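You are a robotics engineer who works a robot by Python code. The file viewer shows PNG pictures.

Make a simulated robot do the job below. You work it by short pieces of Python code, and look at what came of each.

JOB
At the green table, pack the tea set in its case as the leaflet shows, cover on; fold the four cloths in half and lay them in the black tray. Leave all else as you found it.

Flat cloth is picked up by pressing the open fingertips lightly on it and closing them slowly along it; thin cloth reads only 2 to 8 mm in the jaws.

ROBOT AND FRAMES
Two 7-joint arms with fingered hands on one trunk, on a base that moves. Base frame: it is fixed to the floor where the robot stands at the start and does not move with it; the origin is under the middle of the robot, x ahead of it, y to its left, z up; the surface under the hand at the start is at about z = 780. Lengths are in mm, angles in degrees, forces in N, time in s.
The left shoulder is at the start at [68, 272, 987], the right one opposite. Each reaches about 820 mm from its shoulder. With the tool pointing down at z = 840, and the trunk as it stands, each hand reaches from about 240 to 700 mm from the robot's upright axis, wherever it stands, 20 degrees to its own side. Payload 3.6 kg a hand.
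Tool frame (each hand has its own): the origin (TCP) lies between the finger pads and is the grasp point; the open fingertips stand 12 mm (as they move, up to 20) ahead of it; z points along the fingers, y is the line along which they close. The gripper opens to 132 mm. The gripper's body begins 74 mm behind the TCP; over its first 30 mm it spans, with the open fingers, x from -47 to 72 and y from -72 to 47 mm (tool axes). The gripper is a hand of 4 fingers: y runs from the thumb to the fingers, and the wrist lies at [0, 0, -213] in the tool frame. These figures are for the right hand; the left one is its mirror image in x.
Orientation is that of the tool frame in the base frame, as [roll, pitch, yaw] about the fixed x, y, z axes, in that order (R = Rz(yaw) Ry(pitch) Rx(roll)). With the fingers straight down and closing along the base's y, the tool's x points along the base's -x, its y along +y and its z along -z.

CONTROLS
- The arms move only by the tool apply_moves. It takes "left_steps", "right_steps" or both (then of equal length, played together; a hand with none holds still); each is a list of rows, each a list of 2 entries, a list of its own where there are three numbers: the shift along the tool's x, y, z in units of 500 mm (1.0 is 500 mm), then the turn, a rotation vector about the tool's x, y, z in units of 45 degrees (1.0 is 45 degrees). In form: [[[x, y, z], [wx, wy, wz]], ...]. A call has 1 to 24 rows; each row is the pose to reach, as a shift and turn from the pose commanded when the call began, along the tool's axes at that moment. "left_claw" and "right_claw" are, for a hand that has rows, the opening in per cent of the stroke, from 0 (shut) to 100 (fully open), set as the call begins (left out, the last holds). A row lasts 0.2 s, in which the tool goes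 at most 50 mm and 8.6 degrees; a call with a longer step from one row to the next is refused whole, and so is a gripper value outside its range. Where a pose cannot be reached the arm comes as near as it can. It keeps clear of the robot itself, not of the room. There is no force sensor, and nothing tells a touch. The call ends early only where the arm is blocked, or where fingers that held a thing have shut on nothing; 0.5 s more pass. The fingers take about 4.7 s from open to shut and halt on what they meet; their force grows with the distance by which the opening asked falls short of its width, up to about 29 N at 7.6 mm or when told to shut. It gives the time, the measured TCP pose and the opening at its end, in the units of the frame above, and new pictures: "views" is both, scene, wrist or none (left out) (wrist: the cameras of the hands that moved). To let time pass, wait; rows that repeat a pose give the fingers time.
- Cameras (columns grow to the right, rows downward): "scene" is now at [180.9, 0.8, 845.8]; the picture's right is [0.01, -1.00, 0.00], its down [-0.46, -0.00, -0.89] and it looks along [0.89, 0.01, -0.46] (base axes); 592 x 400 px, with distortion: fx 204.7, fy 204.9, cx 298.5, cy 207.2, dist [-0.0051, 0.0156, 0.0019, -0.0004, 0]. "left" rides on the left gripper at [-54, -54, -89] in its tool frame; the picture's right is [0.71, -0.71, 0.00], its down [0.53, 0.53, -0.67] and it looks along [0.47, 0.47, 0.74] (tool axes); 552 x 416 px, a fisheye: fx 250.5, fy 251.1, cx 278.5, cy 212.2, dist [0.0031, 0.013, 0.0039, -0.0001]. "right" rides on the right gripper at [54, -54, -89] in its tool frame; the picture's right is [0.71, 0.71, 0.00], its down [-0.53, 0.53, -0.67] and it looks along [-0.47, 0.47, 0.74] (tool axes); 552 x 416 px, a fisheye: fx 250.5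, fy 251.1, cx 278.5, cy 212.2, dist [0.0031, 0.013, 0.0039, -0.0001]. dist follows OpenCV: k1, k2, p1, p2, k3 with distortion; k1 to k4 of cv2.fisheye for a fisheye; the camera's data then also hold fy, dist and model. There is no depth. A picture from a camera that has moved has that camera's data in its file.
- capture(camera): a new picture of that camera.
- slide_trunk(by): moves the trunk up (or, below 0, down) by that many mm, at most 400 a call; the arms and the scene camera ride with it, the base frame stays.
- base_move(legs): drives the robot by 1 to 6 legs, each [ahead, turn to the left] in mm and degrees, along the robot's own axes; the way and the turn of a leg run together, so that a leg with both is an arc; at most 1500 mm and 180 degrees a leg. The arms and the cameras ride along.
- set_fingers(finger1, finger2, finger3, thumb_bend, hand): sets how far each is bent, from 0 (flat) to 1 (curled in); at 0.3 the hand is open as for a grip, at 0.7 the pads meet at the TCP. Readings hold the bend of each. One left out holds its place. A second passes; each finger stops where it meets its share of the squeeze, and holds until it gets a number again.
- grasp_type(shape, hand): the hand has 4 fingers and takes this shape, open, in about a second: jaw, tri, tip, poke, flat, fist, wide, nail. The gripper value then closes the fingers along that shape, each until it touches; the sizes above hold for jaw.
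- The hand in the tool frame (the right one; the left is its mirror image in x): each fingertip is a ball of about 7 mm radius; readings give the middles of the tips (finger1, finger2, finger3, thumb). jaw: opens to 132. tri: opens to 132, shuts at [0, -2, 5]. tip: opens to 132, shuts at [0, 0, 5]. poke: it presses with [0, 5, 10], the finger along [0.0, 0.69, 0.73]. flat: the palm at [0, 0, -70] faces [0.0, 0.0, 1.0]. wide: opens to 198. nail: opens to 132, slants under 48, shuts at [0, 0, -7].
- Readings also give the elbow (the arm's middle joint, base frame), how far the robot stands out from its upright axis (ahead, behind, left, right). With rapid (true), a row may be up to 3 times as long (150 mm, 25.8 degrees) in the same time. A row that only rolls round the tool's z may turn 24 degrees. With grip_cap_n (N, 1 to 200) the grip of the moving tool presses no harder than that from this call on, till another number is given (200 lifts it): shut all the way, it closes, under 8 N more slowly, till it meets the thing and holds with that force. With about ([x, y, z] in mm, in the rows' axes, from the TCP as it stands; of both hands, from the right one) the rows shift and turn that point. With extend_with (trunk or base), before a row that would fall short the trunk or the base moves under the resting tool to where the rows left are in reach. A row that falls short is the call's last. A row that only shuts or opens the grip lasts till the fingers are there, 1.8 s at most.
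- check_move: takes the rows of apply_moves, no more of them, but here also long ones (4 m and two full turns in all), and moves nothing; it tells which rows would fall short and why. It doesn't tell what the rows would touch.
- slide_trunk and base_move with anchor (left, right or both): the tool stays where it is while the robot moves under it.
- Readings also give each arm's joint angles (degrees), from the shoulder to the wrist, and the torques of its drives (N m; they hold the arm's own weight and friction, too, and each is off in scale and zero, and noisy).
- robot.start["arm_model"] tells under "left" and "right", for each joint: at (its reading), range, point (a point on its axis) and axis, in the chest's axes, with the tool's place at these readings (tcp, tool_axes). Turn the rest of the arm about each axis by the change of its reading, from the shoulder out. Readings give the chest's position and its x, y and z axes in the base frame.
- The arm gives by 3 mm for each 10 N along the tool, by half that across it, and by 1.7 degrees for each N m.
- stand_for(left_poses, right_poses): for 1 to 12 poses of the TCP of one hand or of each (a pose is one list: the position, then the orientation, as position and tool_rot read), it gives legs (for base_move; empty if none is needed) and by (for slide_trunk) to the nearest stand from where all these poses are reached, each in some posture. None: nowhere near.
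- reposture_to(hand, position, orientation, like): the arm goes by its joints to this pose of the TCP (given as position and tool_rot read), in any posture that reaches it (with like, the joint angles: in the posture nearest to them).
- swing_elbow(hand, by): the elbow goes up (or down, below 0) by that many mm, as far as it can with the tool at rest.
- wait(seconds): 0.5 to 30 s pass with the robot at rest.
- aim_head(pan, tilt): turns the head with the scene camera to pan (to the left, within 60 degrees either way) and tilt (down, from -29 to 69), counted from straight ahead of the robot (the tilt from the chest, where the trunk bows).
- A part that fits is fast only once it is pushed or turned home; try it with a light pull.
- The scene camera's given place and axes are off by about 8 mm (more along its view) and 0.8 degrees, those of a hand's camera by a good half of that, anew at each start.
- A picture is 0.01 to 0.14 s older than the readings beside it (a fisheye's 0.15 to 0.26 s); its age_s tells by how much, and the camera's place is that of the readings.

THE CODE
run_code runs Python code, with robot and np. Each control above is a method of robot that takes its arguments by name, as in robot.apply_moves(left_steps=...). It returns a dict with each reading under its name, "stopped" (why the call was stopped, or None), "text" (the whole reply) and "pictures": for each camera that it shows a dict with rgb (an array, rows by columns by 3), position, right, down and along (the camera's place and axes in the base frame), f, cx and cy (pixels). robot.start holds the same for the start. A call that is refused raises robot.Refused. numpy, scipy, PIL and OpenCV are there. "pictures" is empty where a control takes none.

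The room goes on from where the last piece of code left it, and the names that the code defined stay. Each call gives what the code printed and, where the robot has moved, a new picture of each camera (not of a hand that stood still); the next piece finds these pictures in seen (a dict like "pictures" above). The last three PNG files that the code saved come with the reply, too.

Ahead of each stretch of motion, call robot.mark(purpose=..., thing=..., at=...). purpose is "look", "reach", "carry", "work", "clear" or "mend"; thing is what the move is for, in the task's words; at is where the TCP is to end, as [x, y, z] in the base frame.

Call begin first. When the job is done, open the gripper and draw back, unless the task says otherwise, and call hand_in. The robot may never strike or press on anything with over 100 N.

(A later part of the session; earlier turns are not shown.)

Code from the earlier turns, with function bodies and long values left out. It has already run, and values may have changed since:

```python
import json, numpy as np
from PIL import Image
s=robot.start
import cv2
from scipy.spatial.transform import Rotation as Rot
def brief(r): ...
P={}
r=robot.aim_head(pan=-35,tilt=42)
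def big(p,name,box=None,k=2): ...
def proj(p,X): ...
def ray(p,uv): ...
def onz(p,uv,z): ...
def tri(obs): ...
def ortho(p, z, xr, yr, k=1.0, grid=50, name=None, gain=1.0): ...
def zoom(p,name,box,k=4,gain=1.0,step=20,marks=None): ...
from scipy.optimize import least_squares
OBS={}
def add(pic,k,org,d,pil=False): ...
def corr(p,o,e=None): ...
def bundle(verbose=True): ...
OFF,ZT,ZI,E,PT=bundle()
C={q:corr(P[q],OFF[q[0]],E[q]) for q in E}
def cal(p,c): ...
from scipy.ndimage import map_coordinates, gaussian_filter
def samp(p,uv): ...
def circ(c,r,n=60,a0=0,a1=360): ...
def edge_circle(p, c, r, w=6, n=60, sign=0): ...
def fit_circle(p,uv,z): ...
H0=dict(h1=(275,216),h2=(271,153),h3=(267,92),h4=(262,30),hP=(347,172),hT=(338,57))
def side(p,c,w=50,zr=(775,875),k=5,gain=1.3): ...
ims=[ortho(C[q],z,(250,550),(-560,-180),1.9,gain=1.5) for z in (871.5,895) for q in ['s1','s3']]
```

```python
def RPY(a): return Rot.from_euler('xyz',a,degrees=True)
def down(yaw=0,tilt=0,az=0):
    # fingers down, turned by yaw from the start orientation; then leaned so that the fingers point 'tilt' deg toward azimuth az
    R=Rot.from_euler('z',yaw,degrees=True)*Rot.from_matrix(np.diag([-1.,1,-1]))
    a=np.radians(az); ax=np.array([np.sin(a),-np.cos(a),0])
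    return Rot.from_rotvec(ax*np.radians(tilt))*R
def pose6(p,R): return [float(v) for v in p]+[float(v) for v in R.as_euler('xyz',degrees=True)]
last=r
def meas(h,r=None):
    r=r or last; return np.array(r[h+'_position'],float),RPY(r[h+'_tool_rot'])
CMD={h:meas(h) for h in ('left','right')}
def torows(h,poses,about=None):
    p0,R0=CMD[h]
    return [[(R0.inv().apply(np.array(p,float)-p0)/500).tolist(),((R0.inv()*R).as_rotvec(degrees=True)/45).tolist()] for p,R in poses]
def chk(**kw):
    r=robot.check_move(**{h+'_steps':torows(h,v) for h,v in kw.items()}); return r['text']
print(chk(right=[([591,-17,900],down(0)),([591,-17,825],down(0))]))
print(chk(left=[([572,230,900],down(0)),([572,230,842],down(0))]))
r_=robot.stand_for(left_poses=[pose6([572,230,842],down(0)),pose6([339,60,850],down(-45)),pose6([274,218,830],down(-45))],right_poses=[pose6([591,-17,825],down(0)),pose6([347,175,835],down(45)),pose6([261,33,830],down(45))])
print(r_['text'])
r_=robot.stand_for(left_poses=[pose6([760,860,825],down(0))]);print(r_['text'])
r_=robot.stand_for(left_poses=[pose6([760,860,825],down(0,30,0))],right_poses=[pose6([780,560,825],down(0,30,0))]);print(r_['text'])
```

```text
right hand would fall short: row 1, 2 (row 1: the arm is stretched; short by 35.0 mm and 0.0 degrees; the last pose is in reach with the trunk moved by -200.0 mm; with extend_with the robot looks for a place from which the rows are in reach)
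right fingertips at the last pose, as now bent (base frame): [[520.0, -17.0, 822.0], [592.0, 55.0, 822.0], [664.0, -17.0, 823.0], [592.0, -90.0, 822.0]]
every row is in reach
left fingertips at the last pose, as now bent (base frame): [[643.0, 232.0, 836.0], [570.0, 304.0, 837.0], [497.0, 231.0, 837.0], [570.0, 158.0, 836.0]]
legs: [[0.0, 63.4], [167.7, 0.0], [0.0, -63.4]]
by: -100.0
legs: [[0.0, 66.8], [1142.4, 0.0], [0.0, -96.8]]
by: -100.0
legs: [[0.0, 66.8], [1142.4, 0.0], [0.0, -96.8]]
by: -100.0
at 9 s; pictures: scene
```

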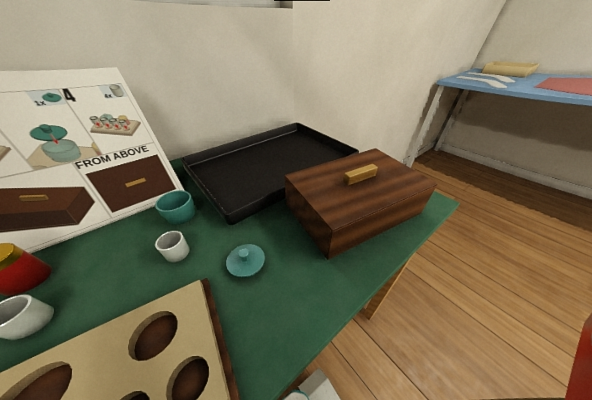

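```python
AM=s['arm_model']
def fk(h,q,chest):
    m=AM[h]; R=np.eye(3); t=np.zeros(3); pts=[]
    for i in range(7):
        a=np.array(m['axis'][i]); a/=np.linalg.norm(a); p=np.array(m['point'][i])
        pts.append(R@p+t)
        Ri=cv2.Rodrigues(a*np.radians(q[i]-m['at'][i]))[0]
        t=R@(p-Ri@p)+t; R=R@Ri
    cp,cR=chest
    return cR@(R@np.array(m['tcp'])+t)+cp, cR@R@np.array(m['tool_axes']).T, [cR@p+cp for p in pts]
def chest_of(r): return np.array(r['chest position']),np.array(r['chest axes']).T
def chest_at(up,bx=1.8,by=-1.5,hd=0):
    f=np.clip(up/300,0,1); pitch=8.93+(0.38-8.93)*f; x=31.3+(0.5-31.3)*f
    Rz=Rot.from_euler('z',hd,degrees=True)
    return np.array([bx,by,0])+Rz.apply([x,1.6,954.6+up]),(Rz*Rot.from_euler('y',pitch,degrees=True)).as_matrix()
def ik(h,p,R,chest,q0,wq=0.02):
    rg=np.array(AM[h]['range']); q0=np.clip(np.array(q0,float),rg[:,0]+2.1,rg[:,1]-2.1)
    Rm=R.as_matrix()
    def f(q):
        a,b,_=fk(h,q,chest)
        return np.r_[a-p,np.degrees(cv2.Rodrigues(b@Rm.T)[0].ravel())*4,wq*(q-q0)]
    so=least_squares(f,q0,bounds=(rg[:,0]+2,rg[:,1]-2),max_nfev=60)
    return so.x,np.linalg.norm(so.fun[:6]),fk(h,so.x,chest)[2][3]
print(fk('left',last['left_joint angles'],chest_of(last))[0],last['left_position'])
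def test(h,lst,ch,q=None):
    q=last[h+'_joint angles'] if q is None else q
    for p,R in lst:
        q,e,el=ik(h,np.array(p,float),R,ch,q); print(h,np.round(p),np.round(R.as_euler('xyz',degrees=True)),'q',np.round(q),'err',round(e,1),'elbow',np.round(el))
    return q
for up in (100,):
    ch=chest_at(up)
    test('left',[([572,230,842],down(0)),([339,60,900],down(0)),([339,60,850],down(-45)),([475,208,825],down(-45)),([274,218,830],down(-45)),([274,218,830],down(45))],ch)
    test('right',[([591,-17,825],down(0)),([347,175,835],down(0)),([347,175,835],down(45)),([261,33,830],down(45)),([266,95,830],down(45)),([384,-373,885],down(0)),([310,122,895],down(0))],ch)
```

```text
[ 353.47537479  442.63273147 1274.88871261] [354.1, 442.9, 1272.8]
left [572 230 842] [180.   0. 180.] q [ 85.  48. -71.  75. -90.  88. -45.] err 0.0 elbow [ 347.  411. 1064.]
left [339  60 900] [180.   0. 180.] q [ 96.  38. -70. 120. -83.  91.  11.] err 0.0 elbow [ 367.  348. 1105.]
left [339  60 850] [180.   0. 135.] q [ 91.  37. -74. 120. -90.  88. -33.] err 0.0 elbow [ 369.  348. 1075.]
left [475 208 825] [180.   0. 135.] q [ 83.  56. -75. 103. -91.  84. -71.] err 0.0 elbow [ 323.  452. 1071.]
left [274 218 830] [180.   0. 135.] q [ 50.  52. -40. 142. -97. 113. -45.] err 19.0 elbow [266. 480. 936.]
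left [274 218 830] [-180.    0. -135.] q [ 50.  52. -40. 142. -97. 113.  45.] err 19.0 elbow [266. 480. 936.]
right [591 -17 825] [180.   0. 180.] q [ 95.  10. -74.  36.  89. -87. -45.] err 0.0 elbow [ 367. -200. 1054.]
right [347 175 835] [180.   0. 180.] q [101.  -7. -73.  67.  87. -88.   3.] err 0.0 elbow [ 332. -114. 1058.]
right [347 175 835] [-180.    0. -135.] q [101.  -6. -74.  67.  88. -88. -42.] err 0.0 elbow [ 332. -114. 1059.]
right [261  33 830] [-180.    0. -135.] q [ 93.  15. -76. 116.  85. -89. -16.] err 0.0 elbow [ 374. -234. 1050.]
right [266  95 830] [-180.    0. -135.] q [ 96.   6. -75. 102.  86. -89. -20.] err 0.0 elbow [ 361. -178. 1051.]
right [ 384 -373  885] [180.   0. 180.] q [ 83.  94. -76. 124. 100. -80. -43.] err 0.0 elbow [ 170. -563. 1142.]
right [310 122 895] [180.   0. 180.] q [113.   8. -79.  89. 103. -82.  13.] err 0.0 elbow [ 349. -163. 1143.]
at 9 s; pictures: none, as the robot has not moved
```

```python
ims=[ortho(C[q],z,(-300,400),(-400,400),0.9,gain=1.8) for z in (770,250) for q in ['l1','r1']]
Image.fromarray(np.vstack([np.hstack(ims[:2]),np.hstack(ims[2:])])).save('a.png')
Image.fromarray(np.hstack([zoom(P['l1'],None,(330,0,552,330),3.2,1.6),zoom(P['r1'],None,(260,0,552,330),3.2,1.6)])).save('b.png')
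```

```text
at 9 s; pictures: a.png, b.png
```

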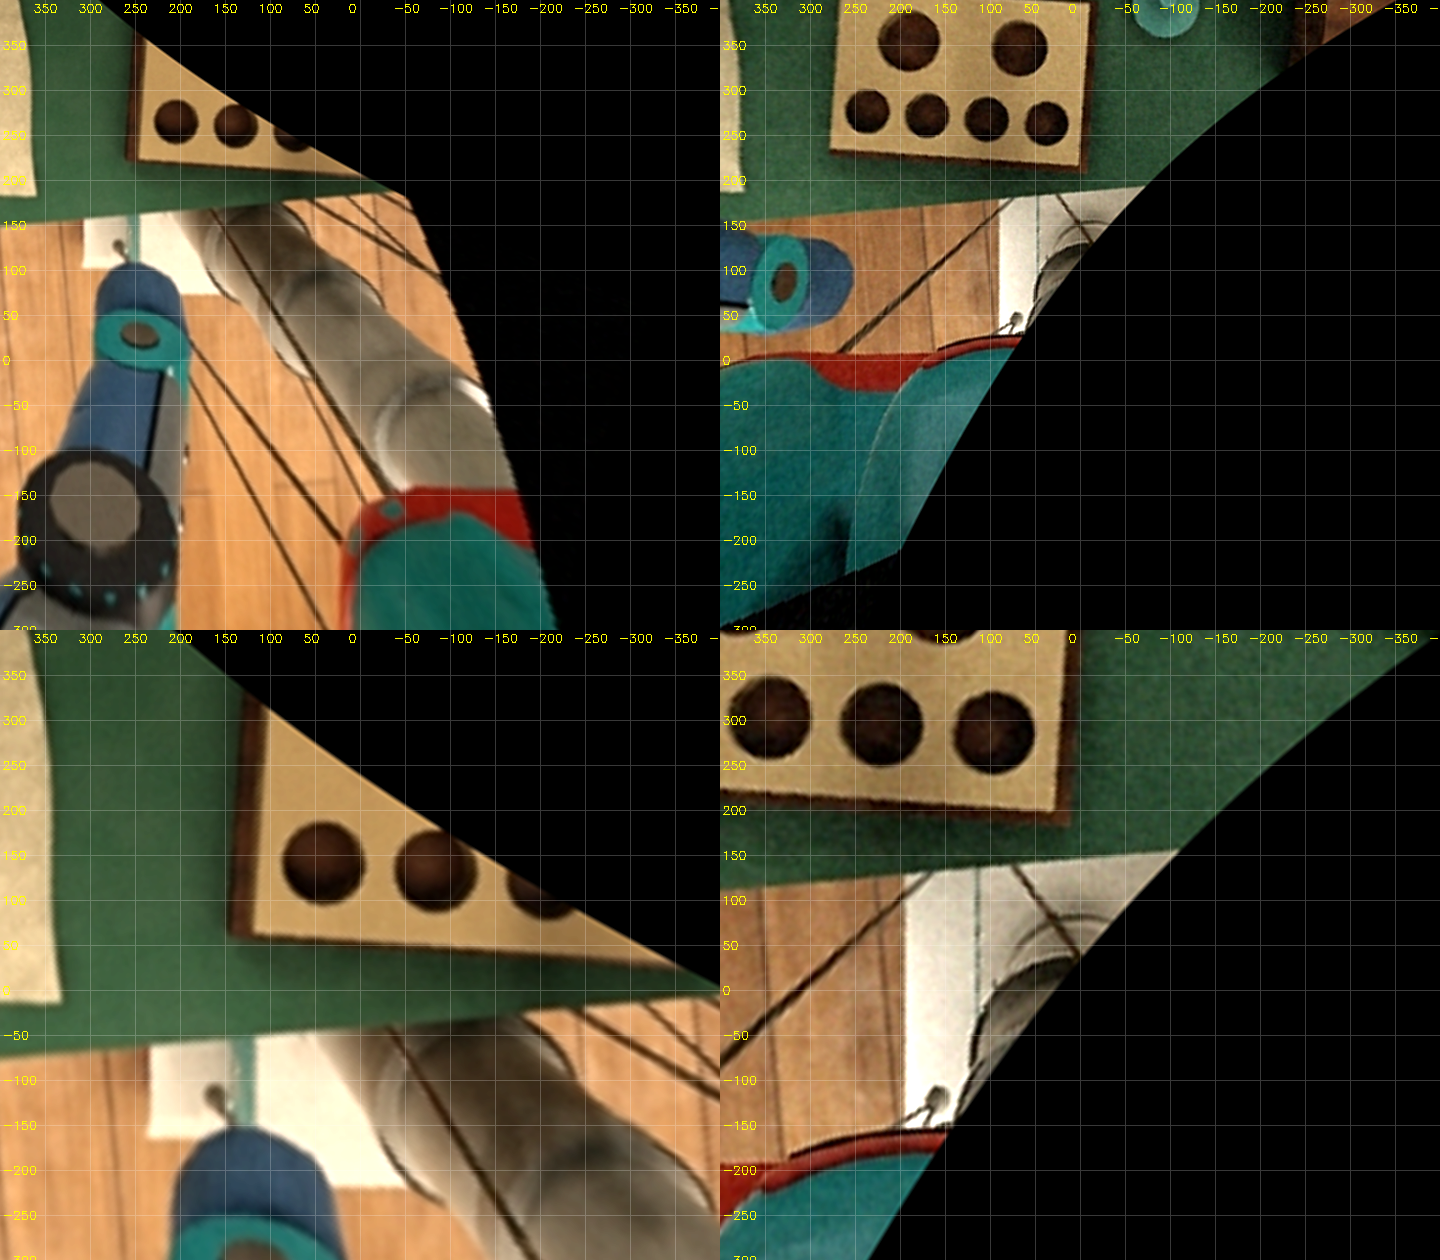

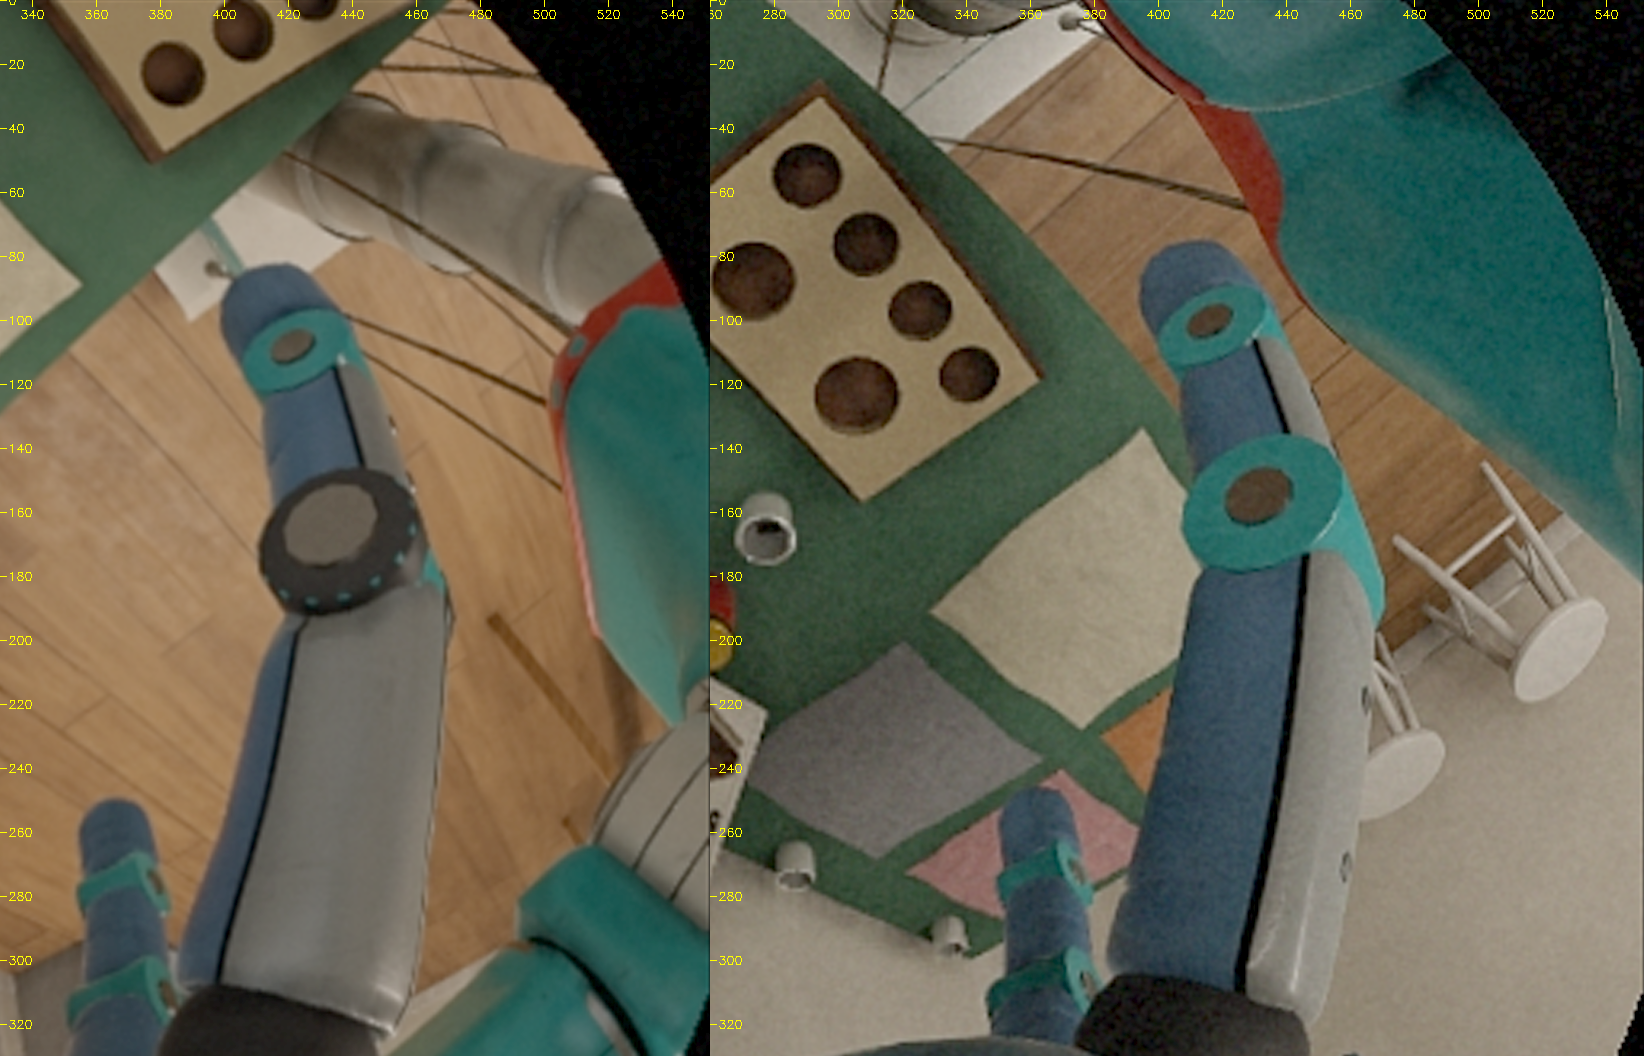

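```python
from scipy.spatial.transform import Slerp
def upd(r):
    global last
    last=r
    if r.get('stopped'): print('STOPPED:',r['stopped'])
    return r
def st(hs=('left','right'),full=False):
    r=last
    for h in hs:
        print(h,r[h+'_position'],r[h+'_tool_rot'],'gap',r[h+'_finger_gap'],'q',np.round(r[h+'_joint angles']).tolist(),'elbow',np.round(r[h+'_elbow']).tolist())
        if full: print('   tips',r[h+'_fingertips'],'bend',r[h+'_bend'],'tau',r[h+'_joint torques'])
    print('t',r['clock'],'base',r['robot x, y, heading'],'chest',r['chest position'],'out',r['stands out'])
def dense(h,wps,rad=40,start=None):
    p0,R0=start or meas(h)
    ps=[p0]+[np.array(p,float) for p,_ in wps]; Rs=[R0]+[R for _,R in wps]
    L=[max(np.linalg.norm(ps[i+1]-ps[i]),5.6*np.degrees((Rs[i].inv()*Rs[i+1]).magnitude()),1e-3) for i in range(len(wps))]
    S=np.r_[0,np.cumsum(L)]; sl=Slerp(S,Rot.concatenate(Rs)); ps=np.array(ps)
    lin=lambda s_:np.array([np.interp(s_,S,ps[:,i]) for i in range(3)])
    def at(s_):
        s_=min(max(s_,0),S[-1]); p=lin(s_)
        for i in range(1,len(S)-1):
            rr=min(rad,L[i-1]/2,L[i]/2)
            if abs(s_-S[i])<rr:
                t=(s_-S[i]+rr)/(2*rr); p=(1-t)**2*lin(S[i]-rr)+2*t*(1-t)*ps[i]+t*t*lin(S[i]+rr)
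        return p,sl(s_)
    return at,S[-1]
def profile(n):
    if n<=2: return np.arange(1,n+1)/n
    w=np.minimum(1,np.minimum((np.arange(n)+1)/2.2,(n-np.arange(n))/3.0)); return np.cumsum(w)/w.sum()
def plan(paths,v=42,rad=40,n=None):
    D={h:dense(h,w,rad) for h,w in paths.items()}
    if n is None:
        n=1
        while any(np.diff(np.r_[0,profile(n)]).max()*L>v for _,L in D.values()): n+=1
    return {h:[at(L*f) for f in profile(n)] for h,(at,L) in D.items()}
def play(rows,views='none',claw={},hold=0,**kw):
    rows={h:list(v)+[v[-1]]*hold for h,v in rows.items()}
    n=len(next(iter(rows.values()))); base={h:meas(h) for h in rows}
    for i in range(0,n,24):
        a=dict(kw)
        for h,v in rows.items():
            CMD[h]=base[h]; a[h+'_steps']=torows(h,v[i:i+24]); base[h]=v[i:i+24][-1]
            if i==0 and h in claw: a[h+'_claw']=float(np.clip(claw[h],0,100))
        if views!='none' and i+24>=n: a['views']=views
        r=upd(robot.apply_moves(**a))
        if r['stopped']: break
    return r
def go(left=None,right=None,v=42,rad=40,n=None,lg=None,rg=None,**kw):
    paths={h:w for h,w in (('left',left),('right',right)) if w is not None}
    claw={h:g/1.32 for h,g in (('left',lg),('right',rg)) if g is not None}
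    return play(plan(paths,v,rad,n),claw=claw,**kw)
def grip(lg=None,rg=None,rows=1,**kw):
    a=dict(kw)
    for h,g in (('left',lg),('right',rg)):
        if g is not None: a[h+'_steps']=[[[0,0,0],[0,0,0]]]*rows; a[h+'_claw']=float(g/1.32)
    return upd(robot.apply_moves(**a))
def snap(c,name=None):
    r=robot.capture(camera=c); p=r['pictures'][c]
    if name: P[name]=p; POSE[name]=last
    return cal(p,c)
POSE={}
# insert / plate thickness from the low picture
def zat(p,uv,xy):
    d=ray(p,uv); t=((np.array(xy[:2])-p['position'][:2])@d[:2])/(d[:2]@d[:2]); return (p['position']+t*d)
print('insert bottom',zat(C['s0'],(796/2.6,679/2.6+50),PT['iNR']))
for z in (792,794,796): X=onz(C['s0'],(886/2.6,775/2.6+50),z); print(z,X,zat(C['s0'],(875/2.6,845/2.6+50),X))
robot.mark(purpose="reach",thing="tin and pot",at=[572,230,905])
upd(robot.slide_trunk(by=-200))
go(left=[([560,240,960],down(-45)),([572,230,905],down(-45))],right=[([575,-17,950],down(45)),([591,-17,890],down(45))],lg=88,rg=102)
upd(robot.aim_head(pan=12,tilt=40))
st(full=True)
```

```text
insert bottom [ 2.17343530e+02 -3.46988182e-01  7.94963004e+02]
792 [209.48697409  -9.0630519  792.        ] [209.43917674  -9.19344332 778.57982032]
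794 [208.45075618  -8.68847675 794.        ] [208.40466162  -8.81422294 781.05791818]
796 [207.41453826  -8.3139016  796.        ] [207.3701465   -8.43500255 783.53601603]
left [571.7, 230.5, 905.5] [179.9, 0.1, 135.1] gap 87.9 q [88.0, 48.0, -66.0, 73.0, -89.0, 96.0, -92.0] elbow [342.0, 406.0, 1089.0]
   tips [[-49.6, 0.2, 5.1], [-0.3, 50.2, 4.7], [50.5, 0.4, 4.5], [-0.2, -50.9, 5.5]] bend [0.43, 0.43, 0.43, 0.44] tau [15.9, 4.38, 5.41, -0.13, 0.07, 0.01, 0.05]
right [591.2, -16.8, 891.6] [-179.9, 0.0, -135.2] gap 99.8 q [100.0, 9.0, -72.0, 32.0, 91.0, -93.0, -92.0] elbow [357.0, -189.0, 1092.0]
   tips [[57.0, 0.4, 5.6], [0.0, 56.9, 5.7], [-57.4, 0.3, 6.3], [-0.2, -57.5, 4.6]] bend [0.39, 0.39, 0.39, 0.4] tau [15.87, 5.56, 3.64, 0.09, 0.06, 0.01, 0.06]
t 16.9 base [1.8, -1.5, -0.1] chest [16.9, 0.1, 1053.8] out [650.0, 260.0, 480.0, 350.0]
at 17 s; pictures: scene, right, left
```

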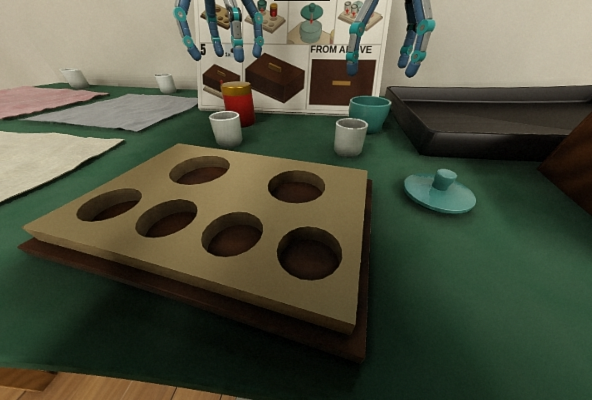

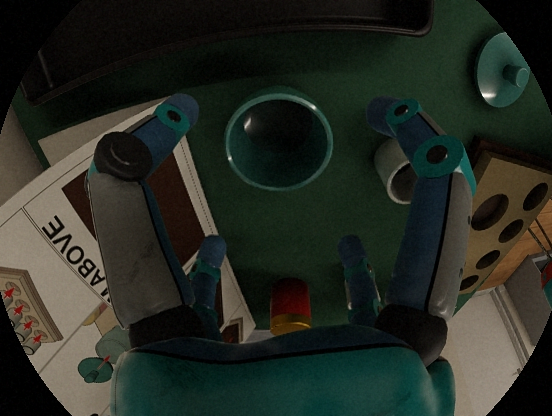

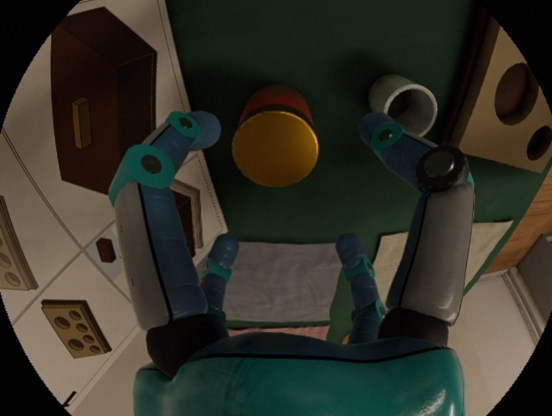

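```python
for c,n in (('left','l2'),('right','r2'),('scene','s4')): P[n]=seen[c]; POSE[n]=last
def tips_base(h,r=None):
    r=r or last; p,R=meas(h,r); return p+R.apply(np.array(r[h+'_fingertips']))
def fitrim(p,c,r,ws=(8,4,2.5),sign=0,show=None):
    x=np.array([c[0],c[1],r],float)
    for w in ws:
        uv=edge_circle(p,[x[0],x[1],c[2]],x[2],w,sign=sign); x,e=fit_circle(p,uv,c[2])
    return x,e,uv
def z_for_radius(p,uv,r,z0):
    x,_=fit_circle(p,uv,z0); h=p['position'][2]-z0; z=p['position'][2]-h*r/x[2]; return np.r_[fit_circle(p,uv,z)[0][:2],z]
pl=cal(P['l2'],'l'); pr=cal(P['r2'],'r')
x,e,uvl=fitrim(pl,(572.5,230.3,855),27.3,sign=-1); print('tin',x,e)
x,e,uvr=fitrim(pr,(591,-17,836),35.8,ws=(4,2.5),sign=-1); print('pot',x,e)
a=zoom(pl,None,(140,60,420,300),2.8,1.6,marks=np.vstack([uvl,proj(pl,tips_base('left'))]))
b=zoom(pr,None,(140,60,420,300),2.8,1.8,marks=np.vstack([uvr,proj(pr,tips_base('right'))]))
Image.fromarray(np.hstack([a,b])).save('a.png')
ps=cal(P['s4'],'s')
zoom(ps,'b.png',(150,0,450,170),5,1.3,marks=proj(ps,np.vstack([tips_base('left'),tips_base('right'),circ((572.5,230.3,855),27.3,16),circ((591,-17,836),35.8,16),[PT['iFL'],PT['iFR']]])));
```

```text
tin [574.50585588 231.2226317   27.4365413 ] 0.11909802498541566
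pot [594.35707544 -17.49218618  35.32657465] 0.12399205821340331
at 17 s; pictures: a.png, b.png
```

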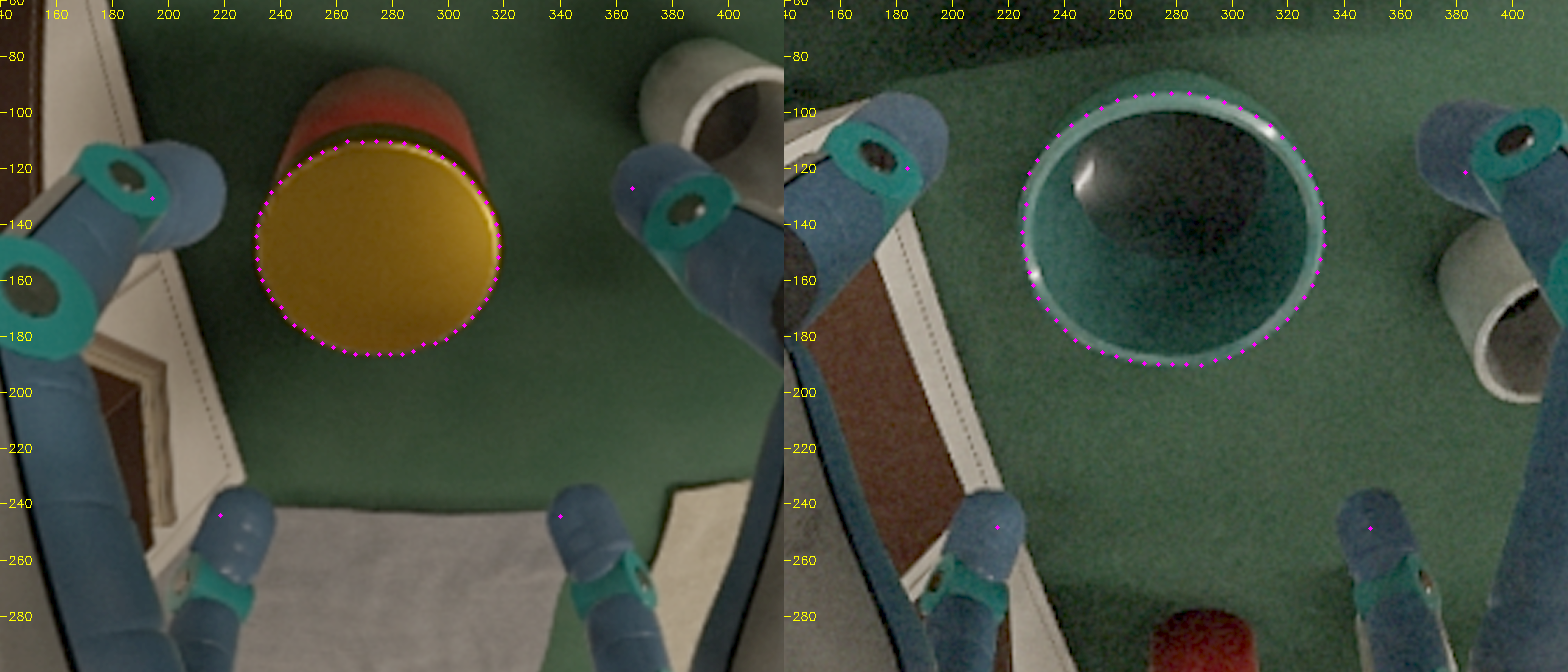

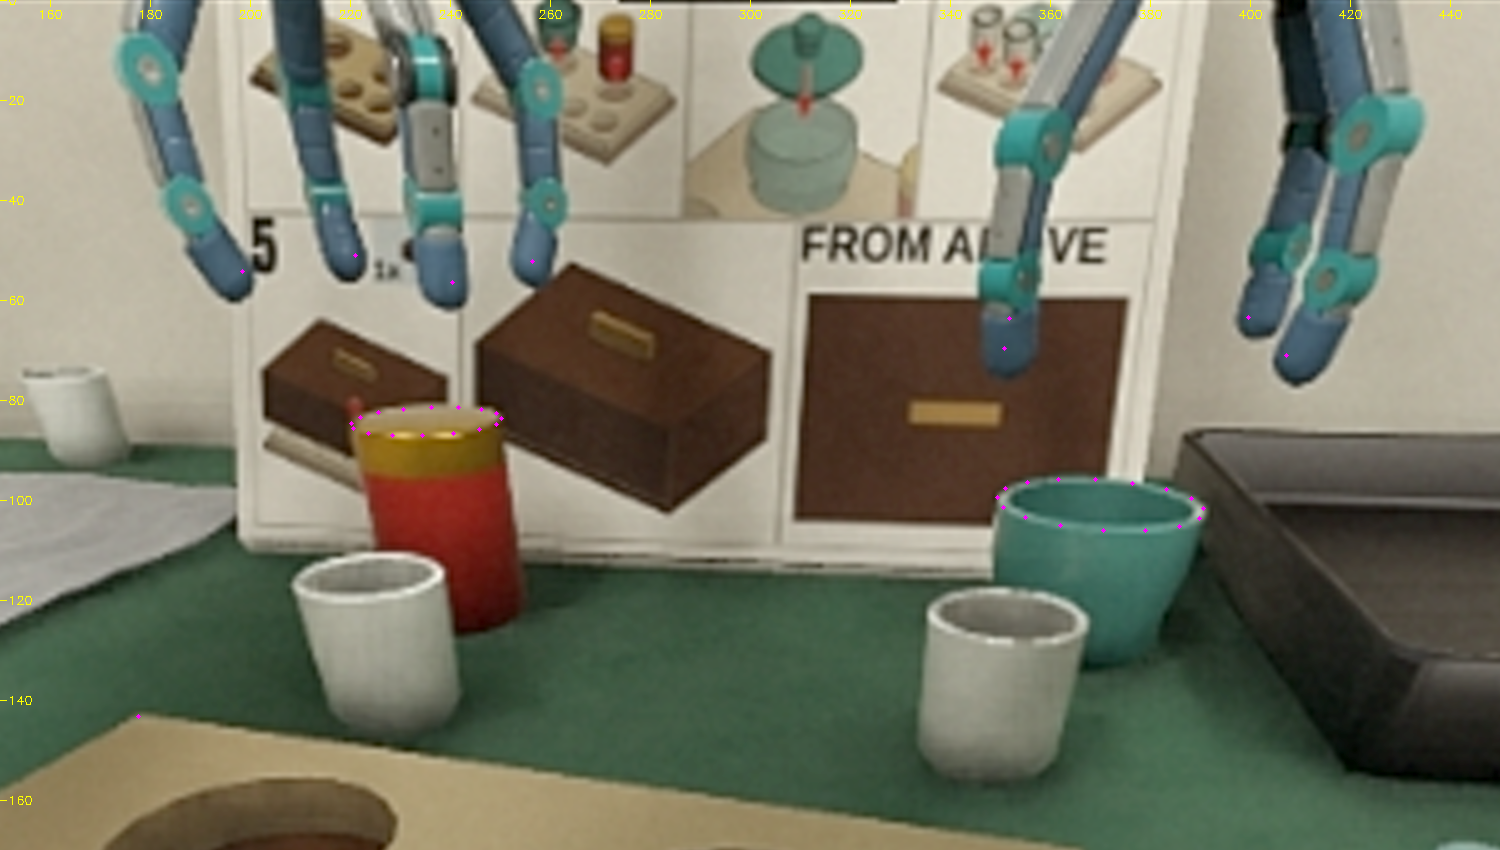

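```python
robot.mark(purpose="reach",thing="tin and pot",at=[574,231,838])
go(left=[([574.3,231,838],down(-45))],right=[([593.8,-17.5,828],down(45))],v=25,lg=78,rg=92)
grip(lg=0,rg=0,rows=1,grip_cap_n=14)
st(full=True)
```

```text
left [574.3, 231.5, 837.7] [179.9, 0.1, 135.1] gap 49.0 q [82.0, 46.0, -68.0, 73.0, -93.0, 90.0, -92.0] elbow [342.0, 406.0, 1055.0]
   tips [[-36.5, 0.2, 4.4], [-0.4, 34.8, 4.9], [25.8, 0.0, 4.5], [-0.5, -26.9, 4.7]] bend [0.52, 0.53, 0.58, 0.57] tau [16.47, 4.5, 5.6, 0.27, 0.07, -0.01, 0.07]
right [593.6, -17.0, 827.5] [179.7, 0.2, -134.8] gap 65.3 q [94.0, 6.0, -72.0, 30.0, 88.0, -87.0, -94.0] elbow [356.0, -185.0, 1056.0]
   tips [[37.6, 0.2, 5.2], [-0.3, 40.3, 5.2], [-40.7, 0.3, 5.3], [-0.3, -39.0, 5.8]] bend [0.51, 0.5, 0.5, 0.5] tau [16.4, 5.32, 3.63, 0.3, 0.04, 0.02, 0.03]
t 20.2 base [1.8, -1.5, -0.1] chest [17.1, 0.1, 1053.8] out [650.0, 260.0, 480.0, 350.0]
at 20 s; pictures: scene, right, left
```

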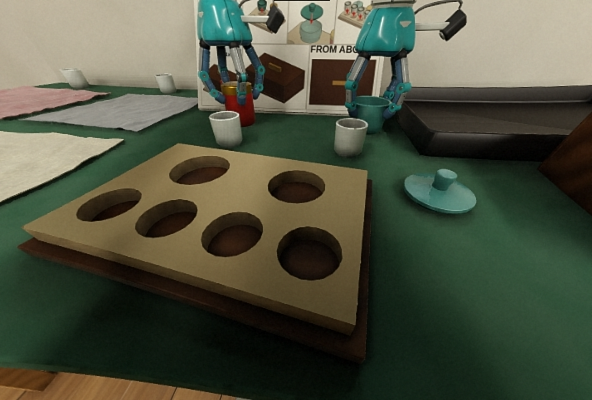

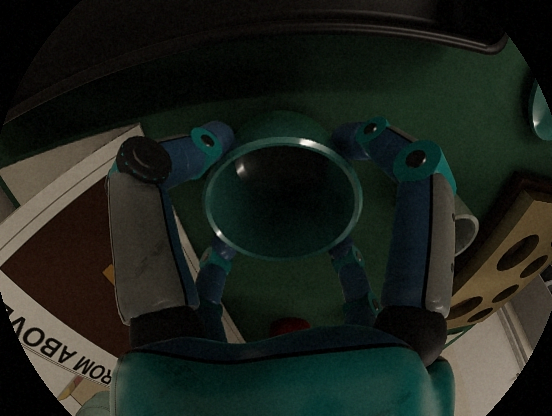

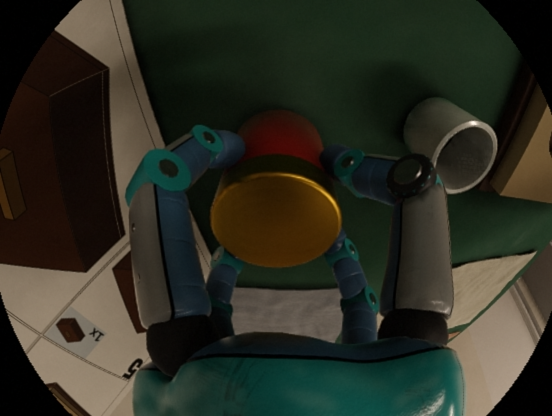

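```python
for c,n in (('left','l3'),('right','r3'),('scene','s5')): P[n]=seen[c]; POSE[n]=last
pl=cal(P['l3'],'l'); pr=cal(P['r3'],'r'); ps=cal(P['s5'],'s')
x,e,uvl=fitrim(pl,(575,231,855),27.3,ws=(5,3,2),sign=-1); print('tin',x,e,z_for_radius(pl,uvl,27.4,855))
x,e,uvr=fitrim(pr,(594,-17,836),35.3,ws=(3,2),sign=-1); print('pot',x,e,z_for_radius(pr,uvr,35.3,836))
a=zoom(pl,None,(140,60,420,300),2.8,1.6,marks=np.vstack([uvl,proj(pl,tips_base('left'))]))
b=zoom(pr,None,(140,60,420,300),2.8,1.8,marks=np.vstack([uvr,proj(pr,tips_base('right'))]))
Image.fromarray(np.hstack([a,b])).save('a.png')
zoom(ps,'b.png',(150,0,450,170),5,1.3,marks=proj(ps,np.vstack([tips_base('left'),tips_base('right'),circ((572.5,230.3,855),27.3,16),circ((591,-17,836),35.8,16),[PT['iFL'],PT['iFR']]])));
```

```text
tin [576.15496826 230.84102201  27.28131072] 0.21063493757678664 [576.16131224 231.1625389  854.68876862]
pot [594.29271014 -19.65356021  34.89548995] 0.3391596418223024 [594.27825332 -18.81459282 835.07903759]
at 20 s; pictures: a.png, b.png
```

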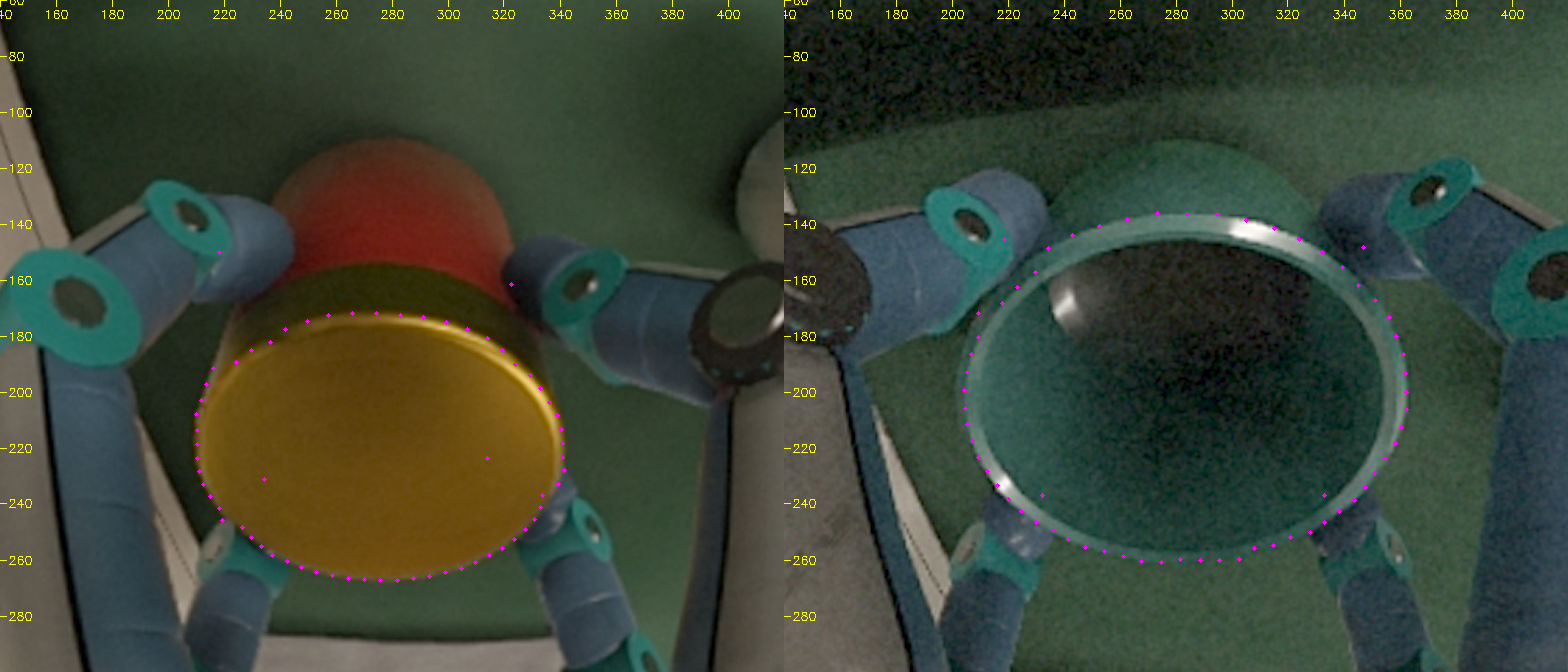

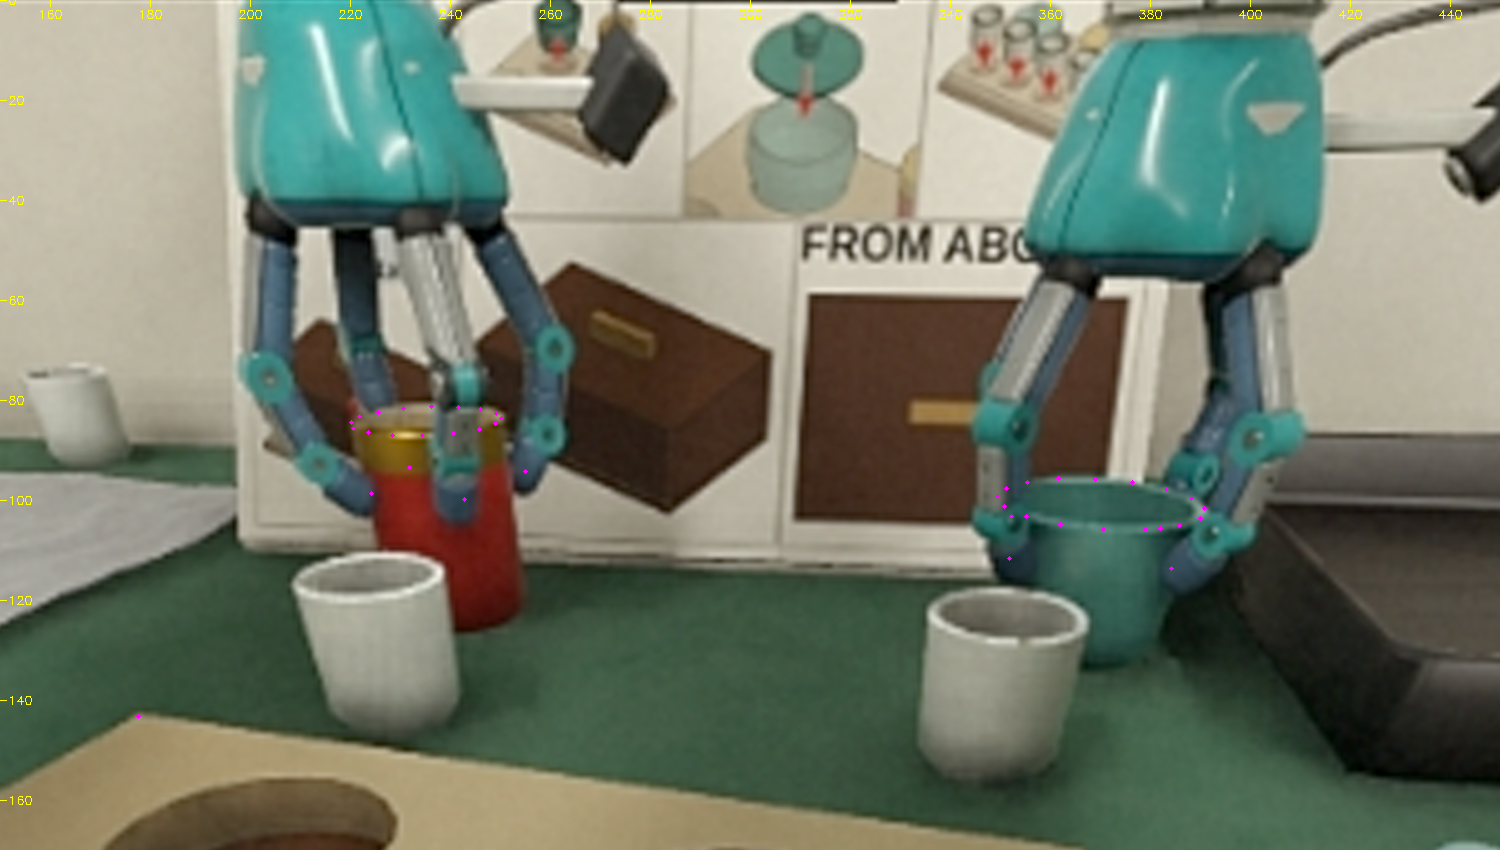

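```python
HOLE=dict(h1=(274.2,218.4),h2=(269.9,156.4),h3=(265.7,94.6),h4=(261.3,32.8),hP=(347.5,175.3),hT=(339.4,60.5))
HR=dict(h1=23.2,h2=23.2,h3=23.2,h4=23.2,hP=32.2,hT=29.2)
robot.mark(purpose="carry",thing="pot",at=[347.5,176,860])
go(left=[([574,231,870],down(-45)),([560,270,915],down(-45))],right=[([592,-17,905],down(45)),([370,160,905],down(45)),([347.5,176,860],down(45))])
st(full=True)
```

```text
left [565.1, 257.7, 902.1] [179.9, 0.1, 135.1] gap 48.7 q [86.0, 52.0, -66.0, 76.0, -89.0, 95.0, -93.0] elbow [331.0, 428.0, 1088.0]
   tips [[-36.5, 0.2, 4.4], [-0.4, 34.8, 4.9], [25.8, 0.0, 4.5], [-0.5, -26.9, 4.7]] bend [0.52, 0.53, 0.58, 0.57] tau [16.35, 4.48, 5.78, -0.18, 0.05, 0.11, 0.05]
right [399.1, 136.7, 904.9] [-180.0, -0.1, -134.9] gap 65.2 q [104.0, 2.0, -70.0, 65.0, 94.0, -93.0, -51.0] elbow [341.0, -146.0, 1104.0]
   tips [[37.6, 0.2, 5.2], [-0.3, 40.3, 5.2], [-40.7, 0.3, 5.3], [-0.3, -39.0, 5.8]] bend [0.51, 0.5, 0.5, 0.5] tau [12.6, 5.91, 6.13, -0.42, 0.14, -0.01, 0.0]
t 22.5 base [1.8, -1.5, -0.1] chest [16.7, -0.3, 1055.6] out [620.0, 260.0, 500.0, 360.0]
at 22 s; pictures: scene, right, left
```

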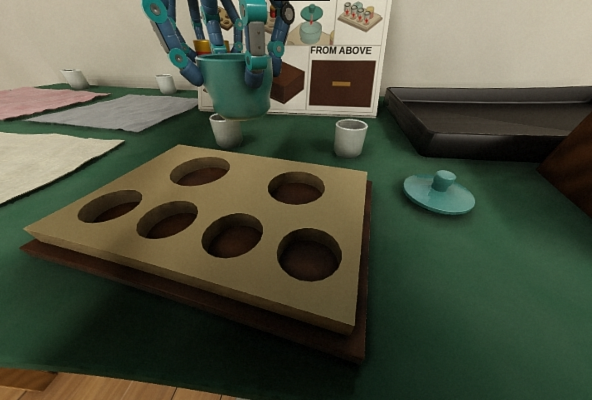

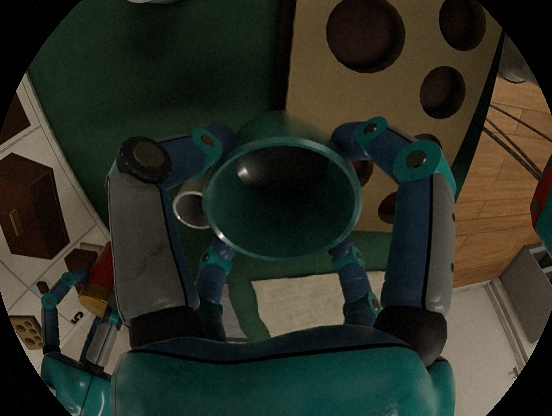

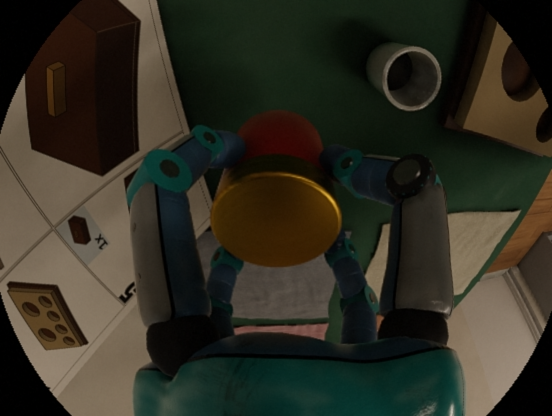

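```python
print(last['text'])
print(chk(right=[([347.5,176,860],down(45))]) if CMD.update(right=meas('right')) is None else '')
```

```text
clock: 22.5
left_position: [565.1, 257.7, 902.1]
left_tool_rot: [179.9, 0.1, 135.1]
left_finger_gap: 48.7
left_shape: jaw
left_bend: [0.52, 0.53, 0.58, 0.57]
left_fingertips: [[-36.5, 0.2, 4.4], [-0.4, 34.8, 4.9], [25.8, 0.0, 4.5], [-0.5, -26.9, 4.7]]
left_joint angles: [85.5, 51.8, -65.8, 76.0, -88.8, 95.4, -92.9]
left_joint torques: [16.35, 4.48, 5.78, -0.18, 0.05, 0.11, 0.05]
left_elbow: [330.9, 428.1, 1088.3]
right_position: [399.1, 136.7, 904.9]
right_tool_rot: [-180.0, -0.1, -134.9]
right_finger_gap: 65.2
right_shape: jaw
right_bend: [0.51, 0.5, 0.5, 0.5]
right_fingertips: [[37.6, 0.2, 5.2], [-0.3, 40.3, 5.2], [-40.7, 0.3, 5.3], [-0.3, -39.0, 5.8]]
right_joint angles: [104.5, 1.7, -70.0, 65.2, 94.1, -92.8, -50.7]
right_joint torques: [12.6, 5.91, 6.13, -0.42, 0.14, -0.01, 0.0]
right_elbow: [341.0, -146.1, 1104.0]
right hand out of reach, approached as far as the arm can: row 9 (row 9: the arm would meet the robot's body; short by 10.0 mm and 0.0 degrees)
left joints allow a turn about the tool's z of: [70.0, -260.0]
right joints allow a turn about the tool's z of: [90.0, -120.0]
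trunk travel left (down, up): [-332.0, 344.0]
robot x, y, heading: [1.8, -1.5, -0.1]
stands out: [620.0, 260.0, 500.0, 360.0]
chest position: [16.7, -0.3, 1055.6]
chest axes: [[0.9972, 0.0, -0.0743], [0.0001, 1.0, 0.0003], [0.0743, -0.0003, 0.9972]]
head pan, tilt: [12.0, 39.9]
right hand would fall short: row 1 (row 1: the arm would meet the robot's body; short by 78.0 mm and 0.0 degrees; no clear posture reaches the last pose from here; it does with the tool turned by [11.0, 11.0, 0.0] degrees about the base axes; with extend_with the robot looks for a place from which the rows are in reach)
right fingertips at the last pose, as now bent (base frame): [[321.0, 150.0, 854.0], [319.0, 205.0, 854.0], [376.0, 205.0, 854.0], [375.0, 149.0, 854.0]]
at 22 s; pictures: scene
```

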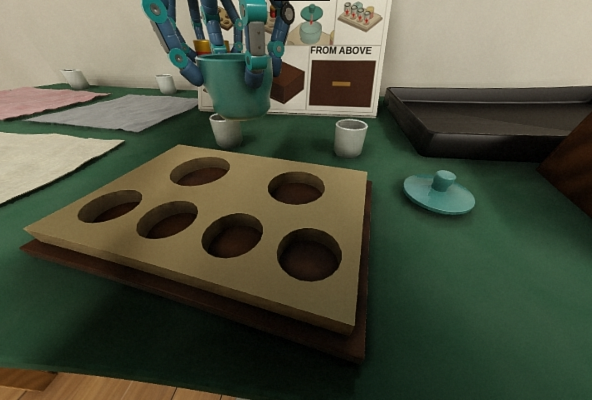

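```python
def base_now():
    return np.array(last['robot x, y, heading'],float)
def asif(p,R,b):
    # pose which, from the present stand, is like pose (p,R) seen from stand b=(x,y,heading)
    b0=base_now(); Rz=Rot.from_euler('z',b0[2]-b[2],degrees=True)
    return Rz.apply(np.array(p,float)-[b[0],b[1],0])+[b0[0],b0[1],0],Rz*R
def ok(h,poses,b=None,short=True):
    CMD[h]=meas(h)
    if b is not None: poses=[asif(p,R,b) for p,R in poses]
    t=robot.check_move(**{h+'_steps':torows(h,poses)})['text']
    return t.split('\n')[0][:260]
for th in (10,15,20):
    b=(1.8,-1.5,th)
    print(th,'R hP',ok('right',[([347.5,176,900],down(45+th)),([347.5,176,835],down(45+th))],b))
    print(th,'L hT',ok('left',[([339,60,900],down(-49)),([339,60,845],down(-49))],b))
    print(th,'L h1',ok('left',[([274,218,870],down(-49)),([274,218,830],down(-49))],b))
    print(th,'L h2',ok('left',[([270,156,870],down(-49)),([270,156,830],down(-49))],b))
    print(th,'R h4',ok('right',[([261,33,870],down(41)),([261,33,830],down(41))],b))
    print(th,'R h3',ok('right',[([266,95,870],down(41)),([266,95,830],down(41))],b))
```

```text
10 R hP every row is in reach
10 L hT left hand would fall short: row 1, 2 (row 1: the arm would meet the other arm; short by 198.0 mm and 8.0 degrees; the last pose is in reach with the trunk moved by 150.0 mm; with extend_with the robot looks for a place from which the rows are in reach)
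10 L h1 left hand would fall short: row 1, 2 (row 1: the arm would meet the other arm; short by 121.0 mm and 7.0 degrees; another posture of the arm reaches the last pose; with extend_with the robot looks for a place from which the rows are in reach)
10 L h2 left hand would fall short: row 1, 2 (row 1: the arm would meet the other arm; short by 179.0 mm and 8.0 degrees; another posture of the arm reaches the last pose; with extend_with the robot looks for a place from which the rows are in reach)
10 R h4 every row is in reach
10 R h3 every row is in reach
15 R hP every row is in reach
15 L hT left hand would fall short: row 1, 2 (row 1: the arm would meet the other arm; short by 219.0 mm and 12.0 degrees; the last pose is in reach with the trunk moved by 150.0 mm; with extend_with the robot looks for a place from which the rows are in reach)
15 L h1 left hand would fall short: row 1, 2 (row 1: the arm would meet the other arm; short by 135.0 mm and 9.0 degrees; another posture of the arm reaches the last pose; with extend_with the robot looks for a place from which the rows are in reach)
15 L h2 left hand would fall short: row 1, 2 (row 1: the arm would meet the other arm; short by 188.0 mm and 11.0 degrees; another posture of the arm reaches the last pose; with extend_with the robot looks for a place from which the rows are in reach)
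15 R h4 every row is in reach
15 R h3 every row is in reach
20 R hP every row is in reach
20 L hT left hand would fall short: row 1, 2 (row 1: the arm would meet the other arm; short by 240.0 mm and 15.0 degrees; the last pose is in reach with the trunk moved by 100.0 mm; with extend_with the robot looks for a place from which the rows are in reach)
20 L h1 left hand would fall short: row 1, 2 (row 1: the arm would meet the other arm; short by 144.0 mm and 13.0 degrees; the last pose is in reach with the trunk moved by -100.0 mm; with extend_with the robot looks for a place from which the rows are in reach)
20 L h2 left hand would fall short: row 1, 2 (row 1: the arm would meet the other arm; short by 199.0 mm and 15.0 degrees; the last pose is in reach with the trunk moved by -100.0 mm; with extend_with the robot looks for a place from which the rows are in reach)
20 R h4 every row is in reach
20 R h3 every row is in reach
at 22 s; pictures: scene
```

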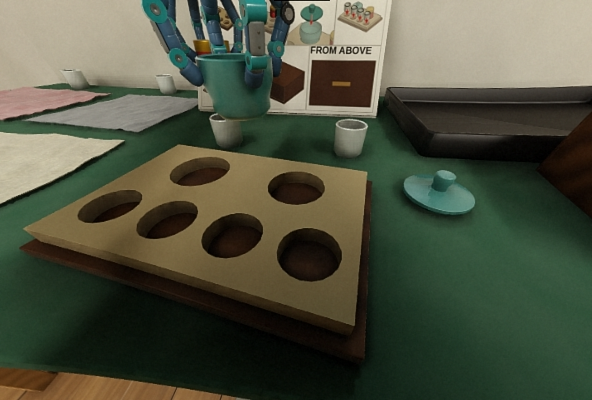

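```python
_play=play
def play(rows,check=True,**kw):
    if check:
        n=len(next(iter(rows.values()))); idx=sorted(set(np.linspace(0,n-1,min(n,24)).round().astype(int)))
        for h in rows: CMD[h]=meas(h)
        t=robot.check_move(**{h+'_steps':torows(h,[v[i] for i in idx]) for h,v in rows.items()})['text']
        if 'fall short' in t: raise RuntimeError('NOT MOVED: '+t)
    r=_play(rows,**kw)
    for l in r['text'].split('\n'):
        if 'reach' in l or 'short' in l or 'block' in l or 'slip' in l: print('!!',l)
    return r
robot.mark(purpose="carry",thing="pot",at=[347.5,176,860])
upd(robot.base_move(legs=[[0,10]])); st()
go(right=[([349,177,885],down(50)),([347.5,176,860],down(50))],v=25)
st()
```

```text
left [512.5, 342.1, 901.6] [180.0, -0.1, 145.0] gap 48.2 q [86.0, 52.0, -66.0, 76.0, -89.0, 96.0, -93.0] elbow [253.0, 469.0, 1088.0]
right [369.7, 194.8, 905.1] [179.9, -0.2, -125.0] gap 65.2 q [104.0, 2.0, -70.0, 65.0, 94.0, -93.0, -51.0] elbow [361.0, -94.0, 1104.0]
t 24.2 base [0.0, -8.4, 9.9] chest [17.0, -6.2, 1055.2] out [620.0, 260.0, 500.0, 360.0]
left [512.5, 342.1, 901.7] [180.0, -0.1, 145.0] gap 48.3 q [86.0, 52.0, -66.0, 76.0, -89.0, 96.0, -93.0] elbow [253.0, 469.0, 1088.0]
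right [347.4, 175.6, 859.8] [-179.8, 0.1, -129.8] gap 65.2 q [99.0, 4.0, -73.0, 76.0, 90.0, -89.0, -39.0] elbow [374.0, -113.0, 1078.0]
t 25.5 base [0.0, -8.4, 9.9] chest [17.0, -6.3, 1055.2] out [620.0, 260.0, 500.0, 350.0]
at 25 s; pictures: scene, right, left
```

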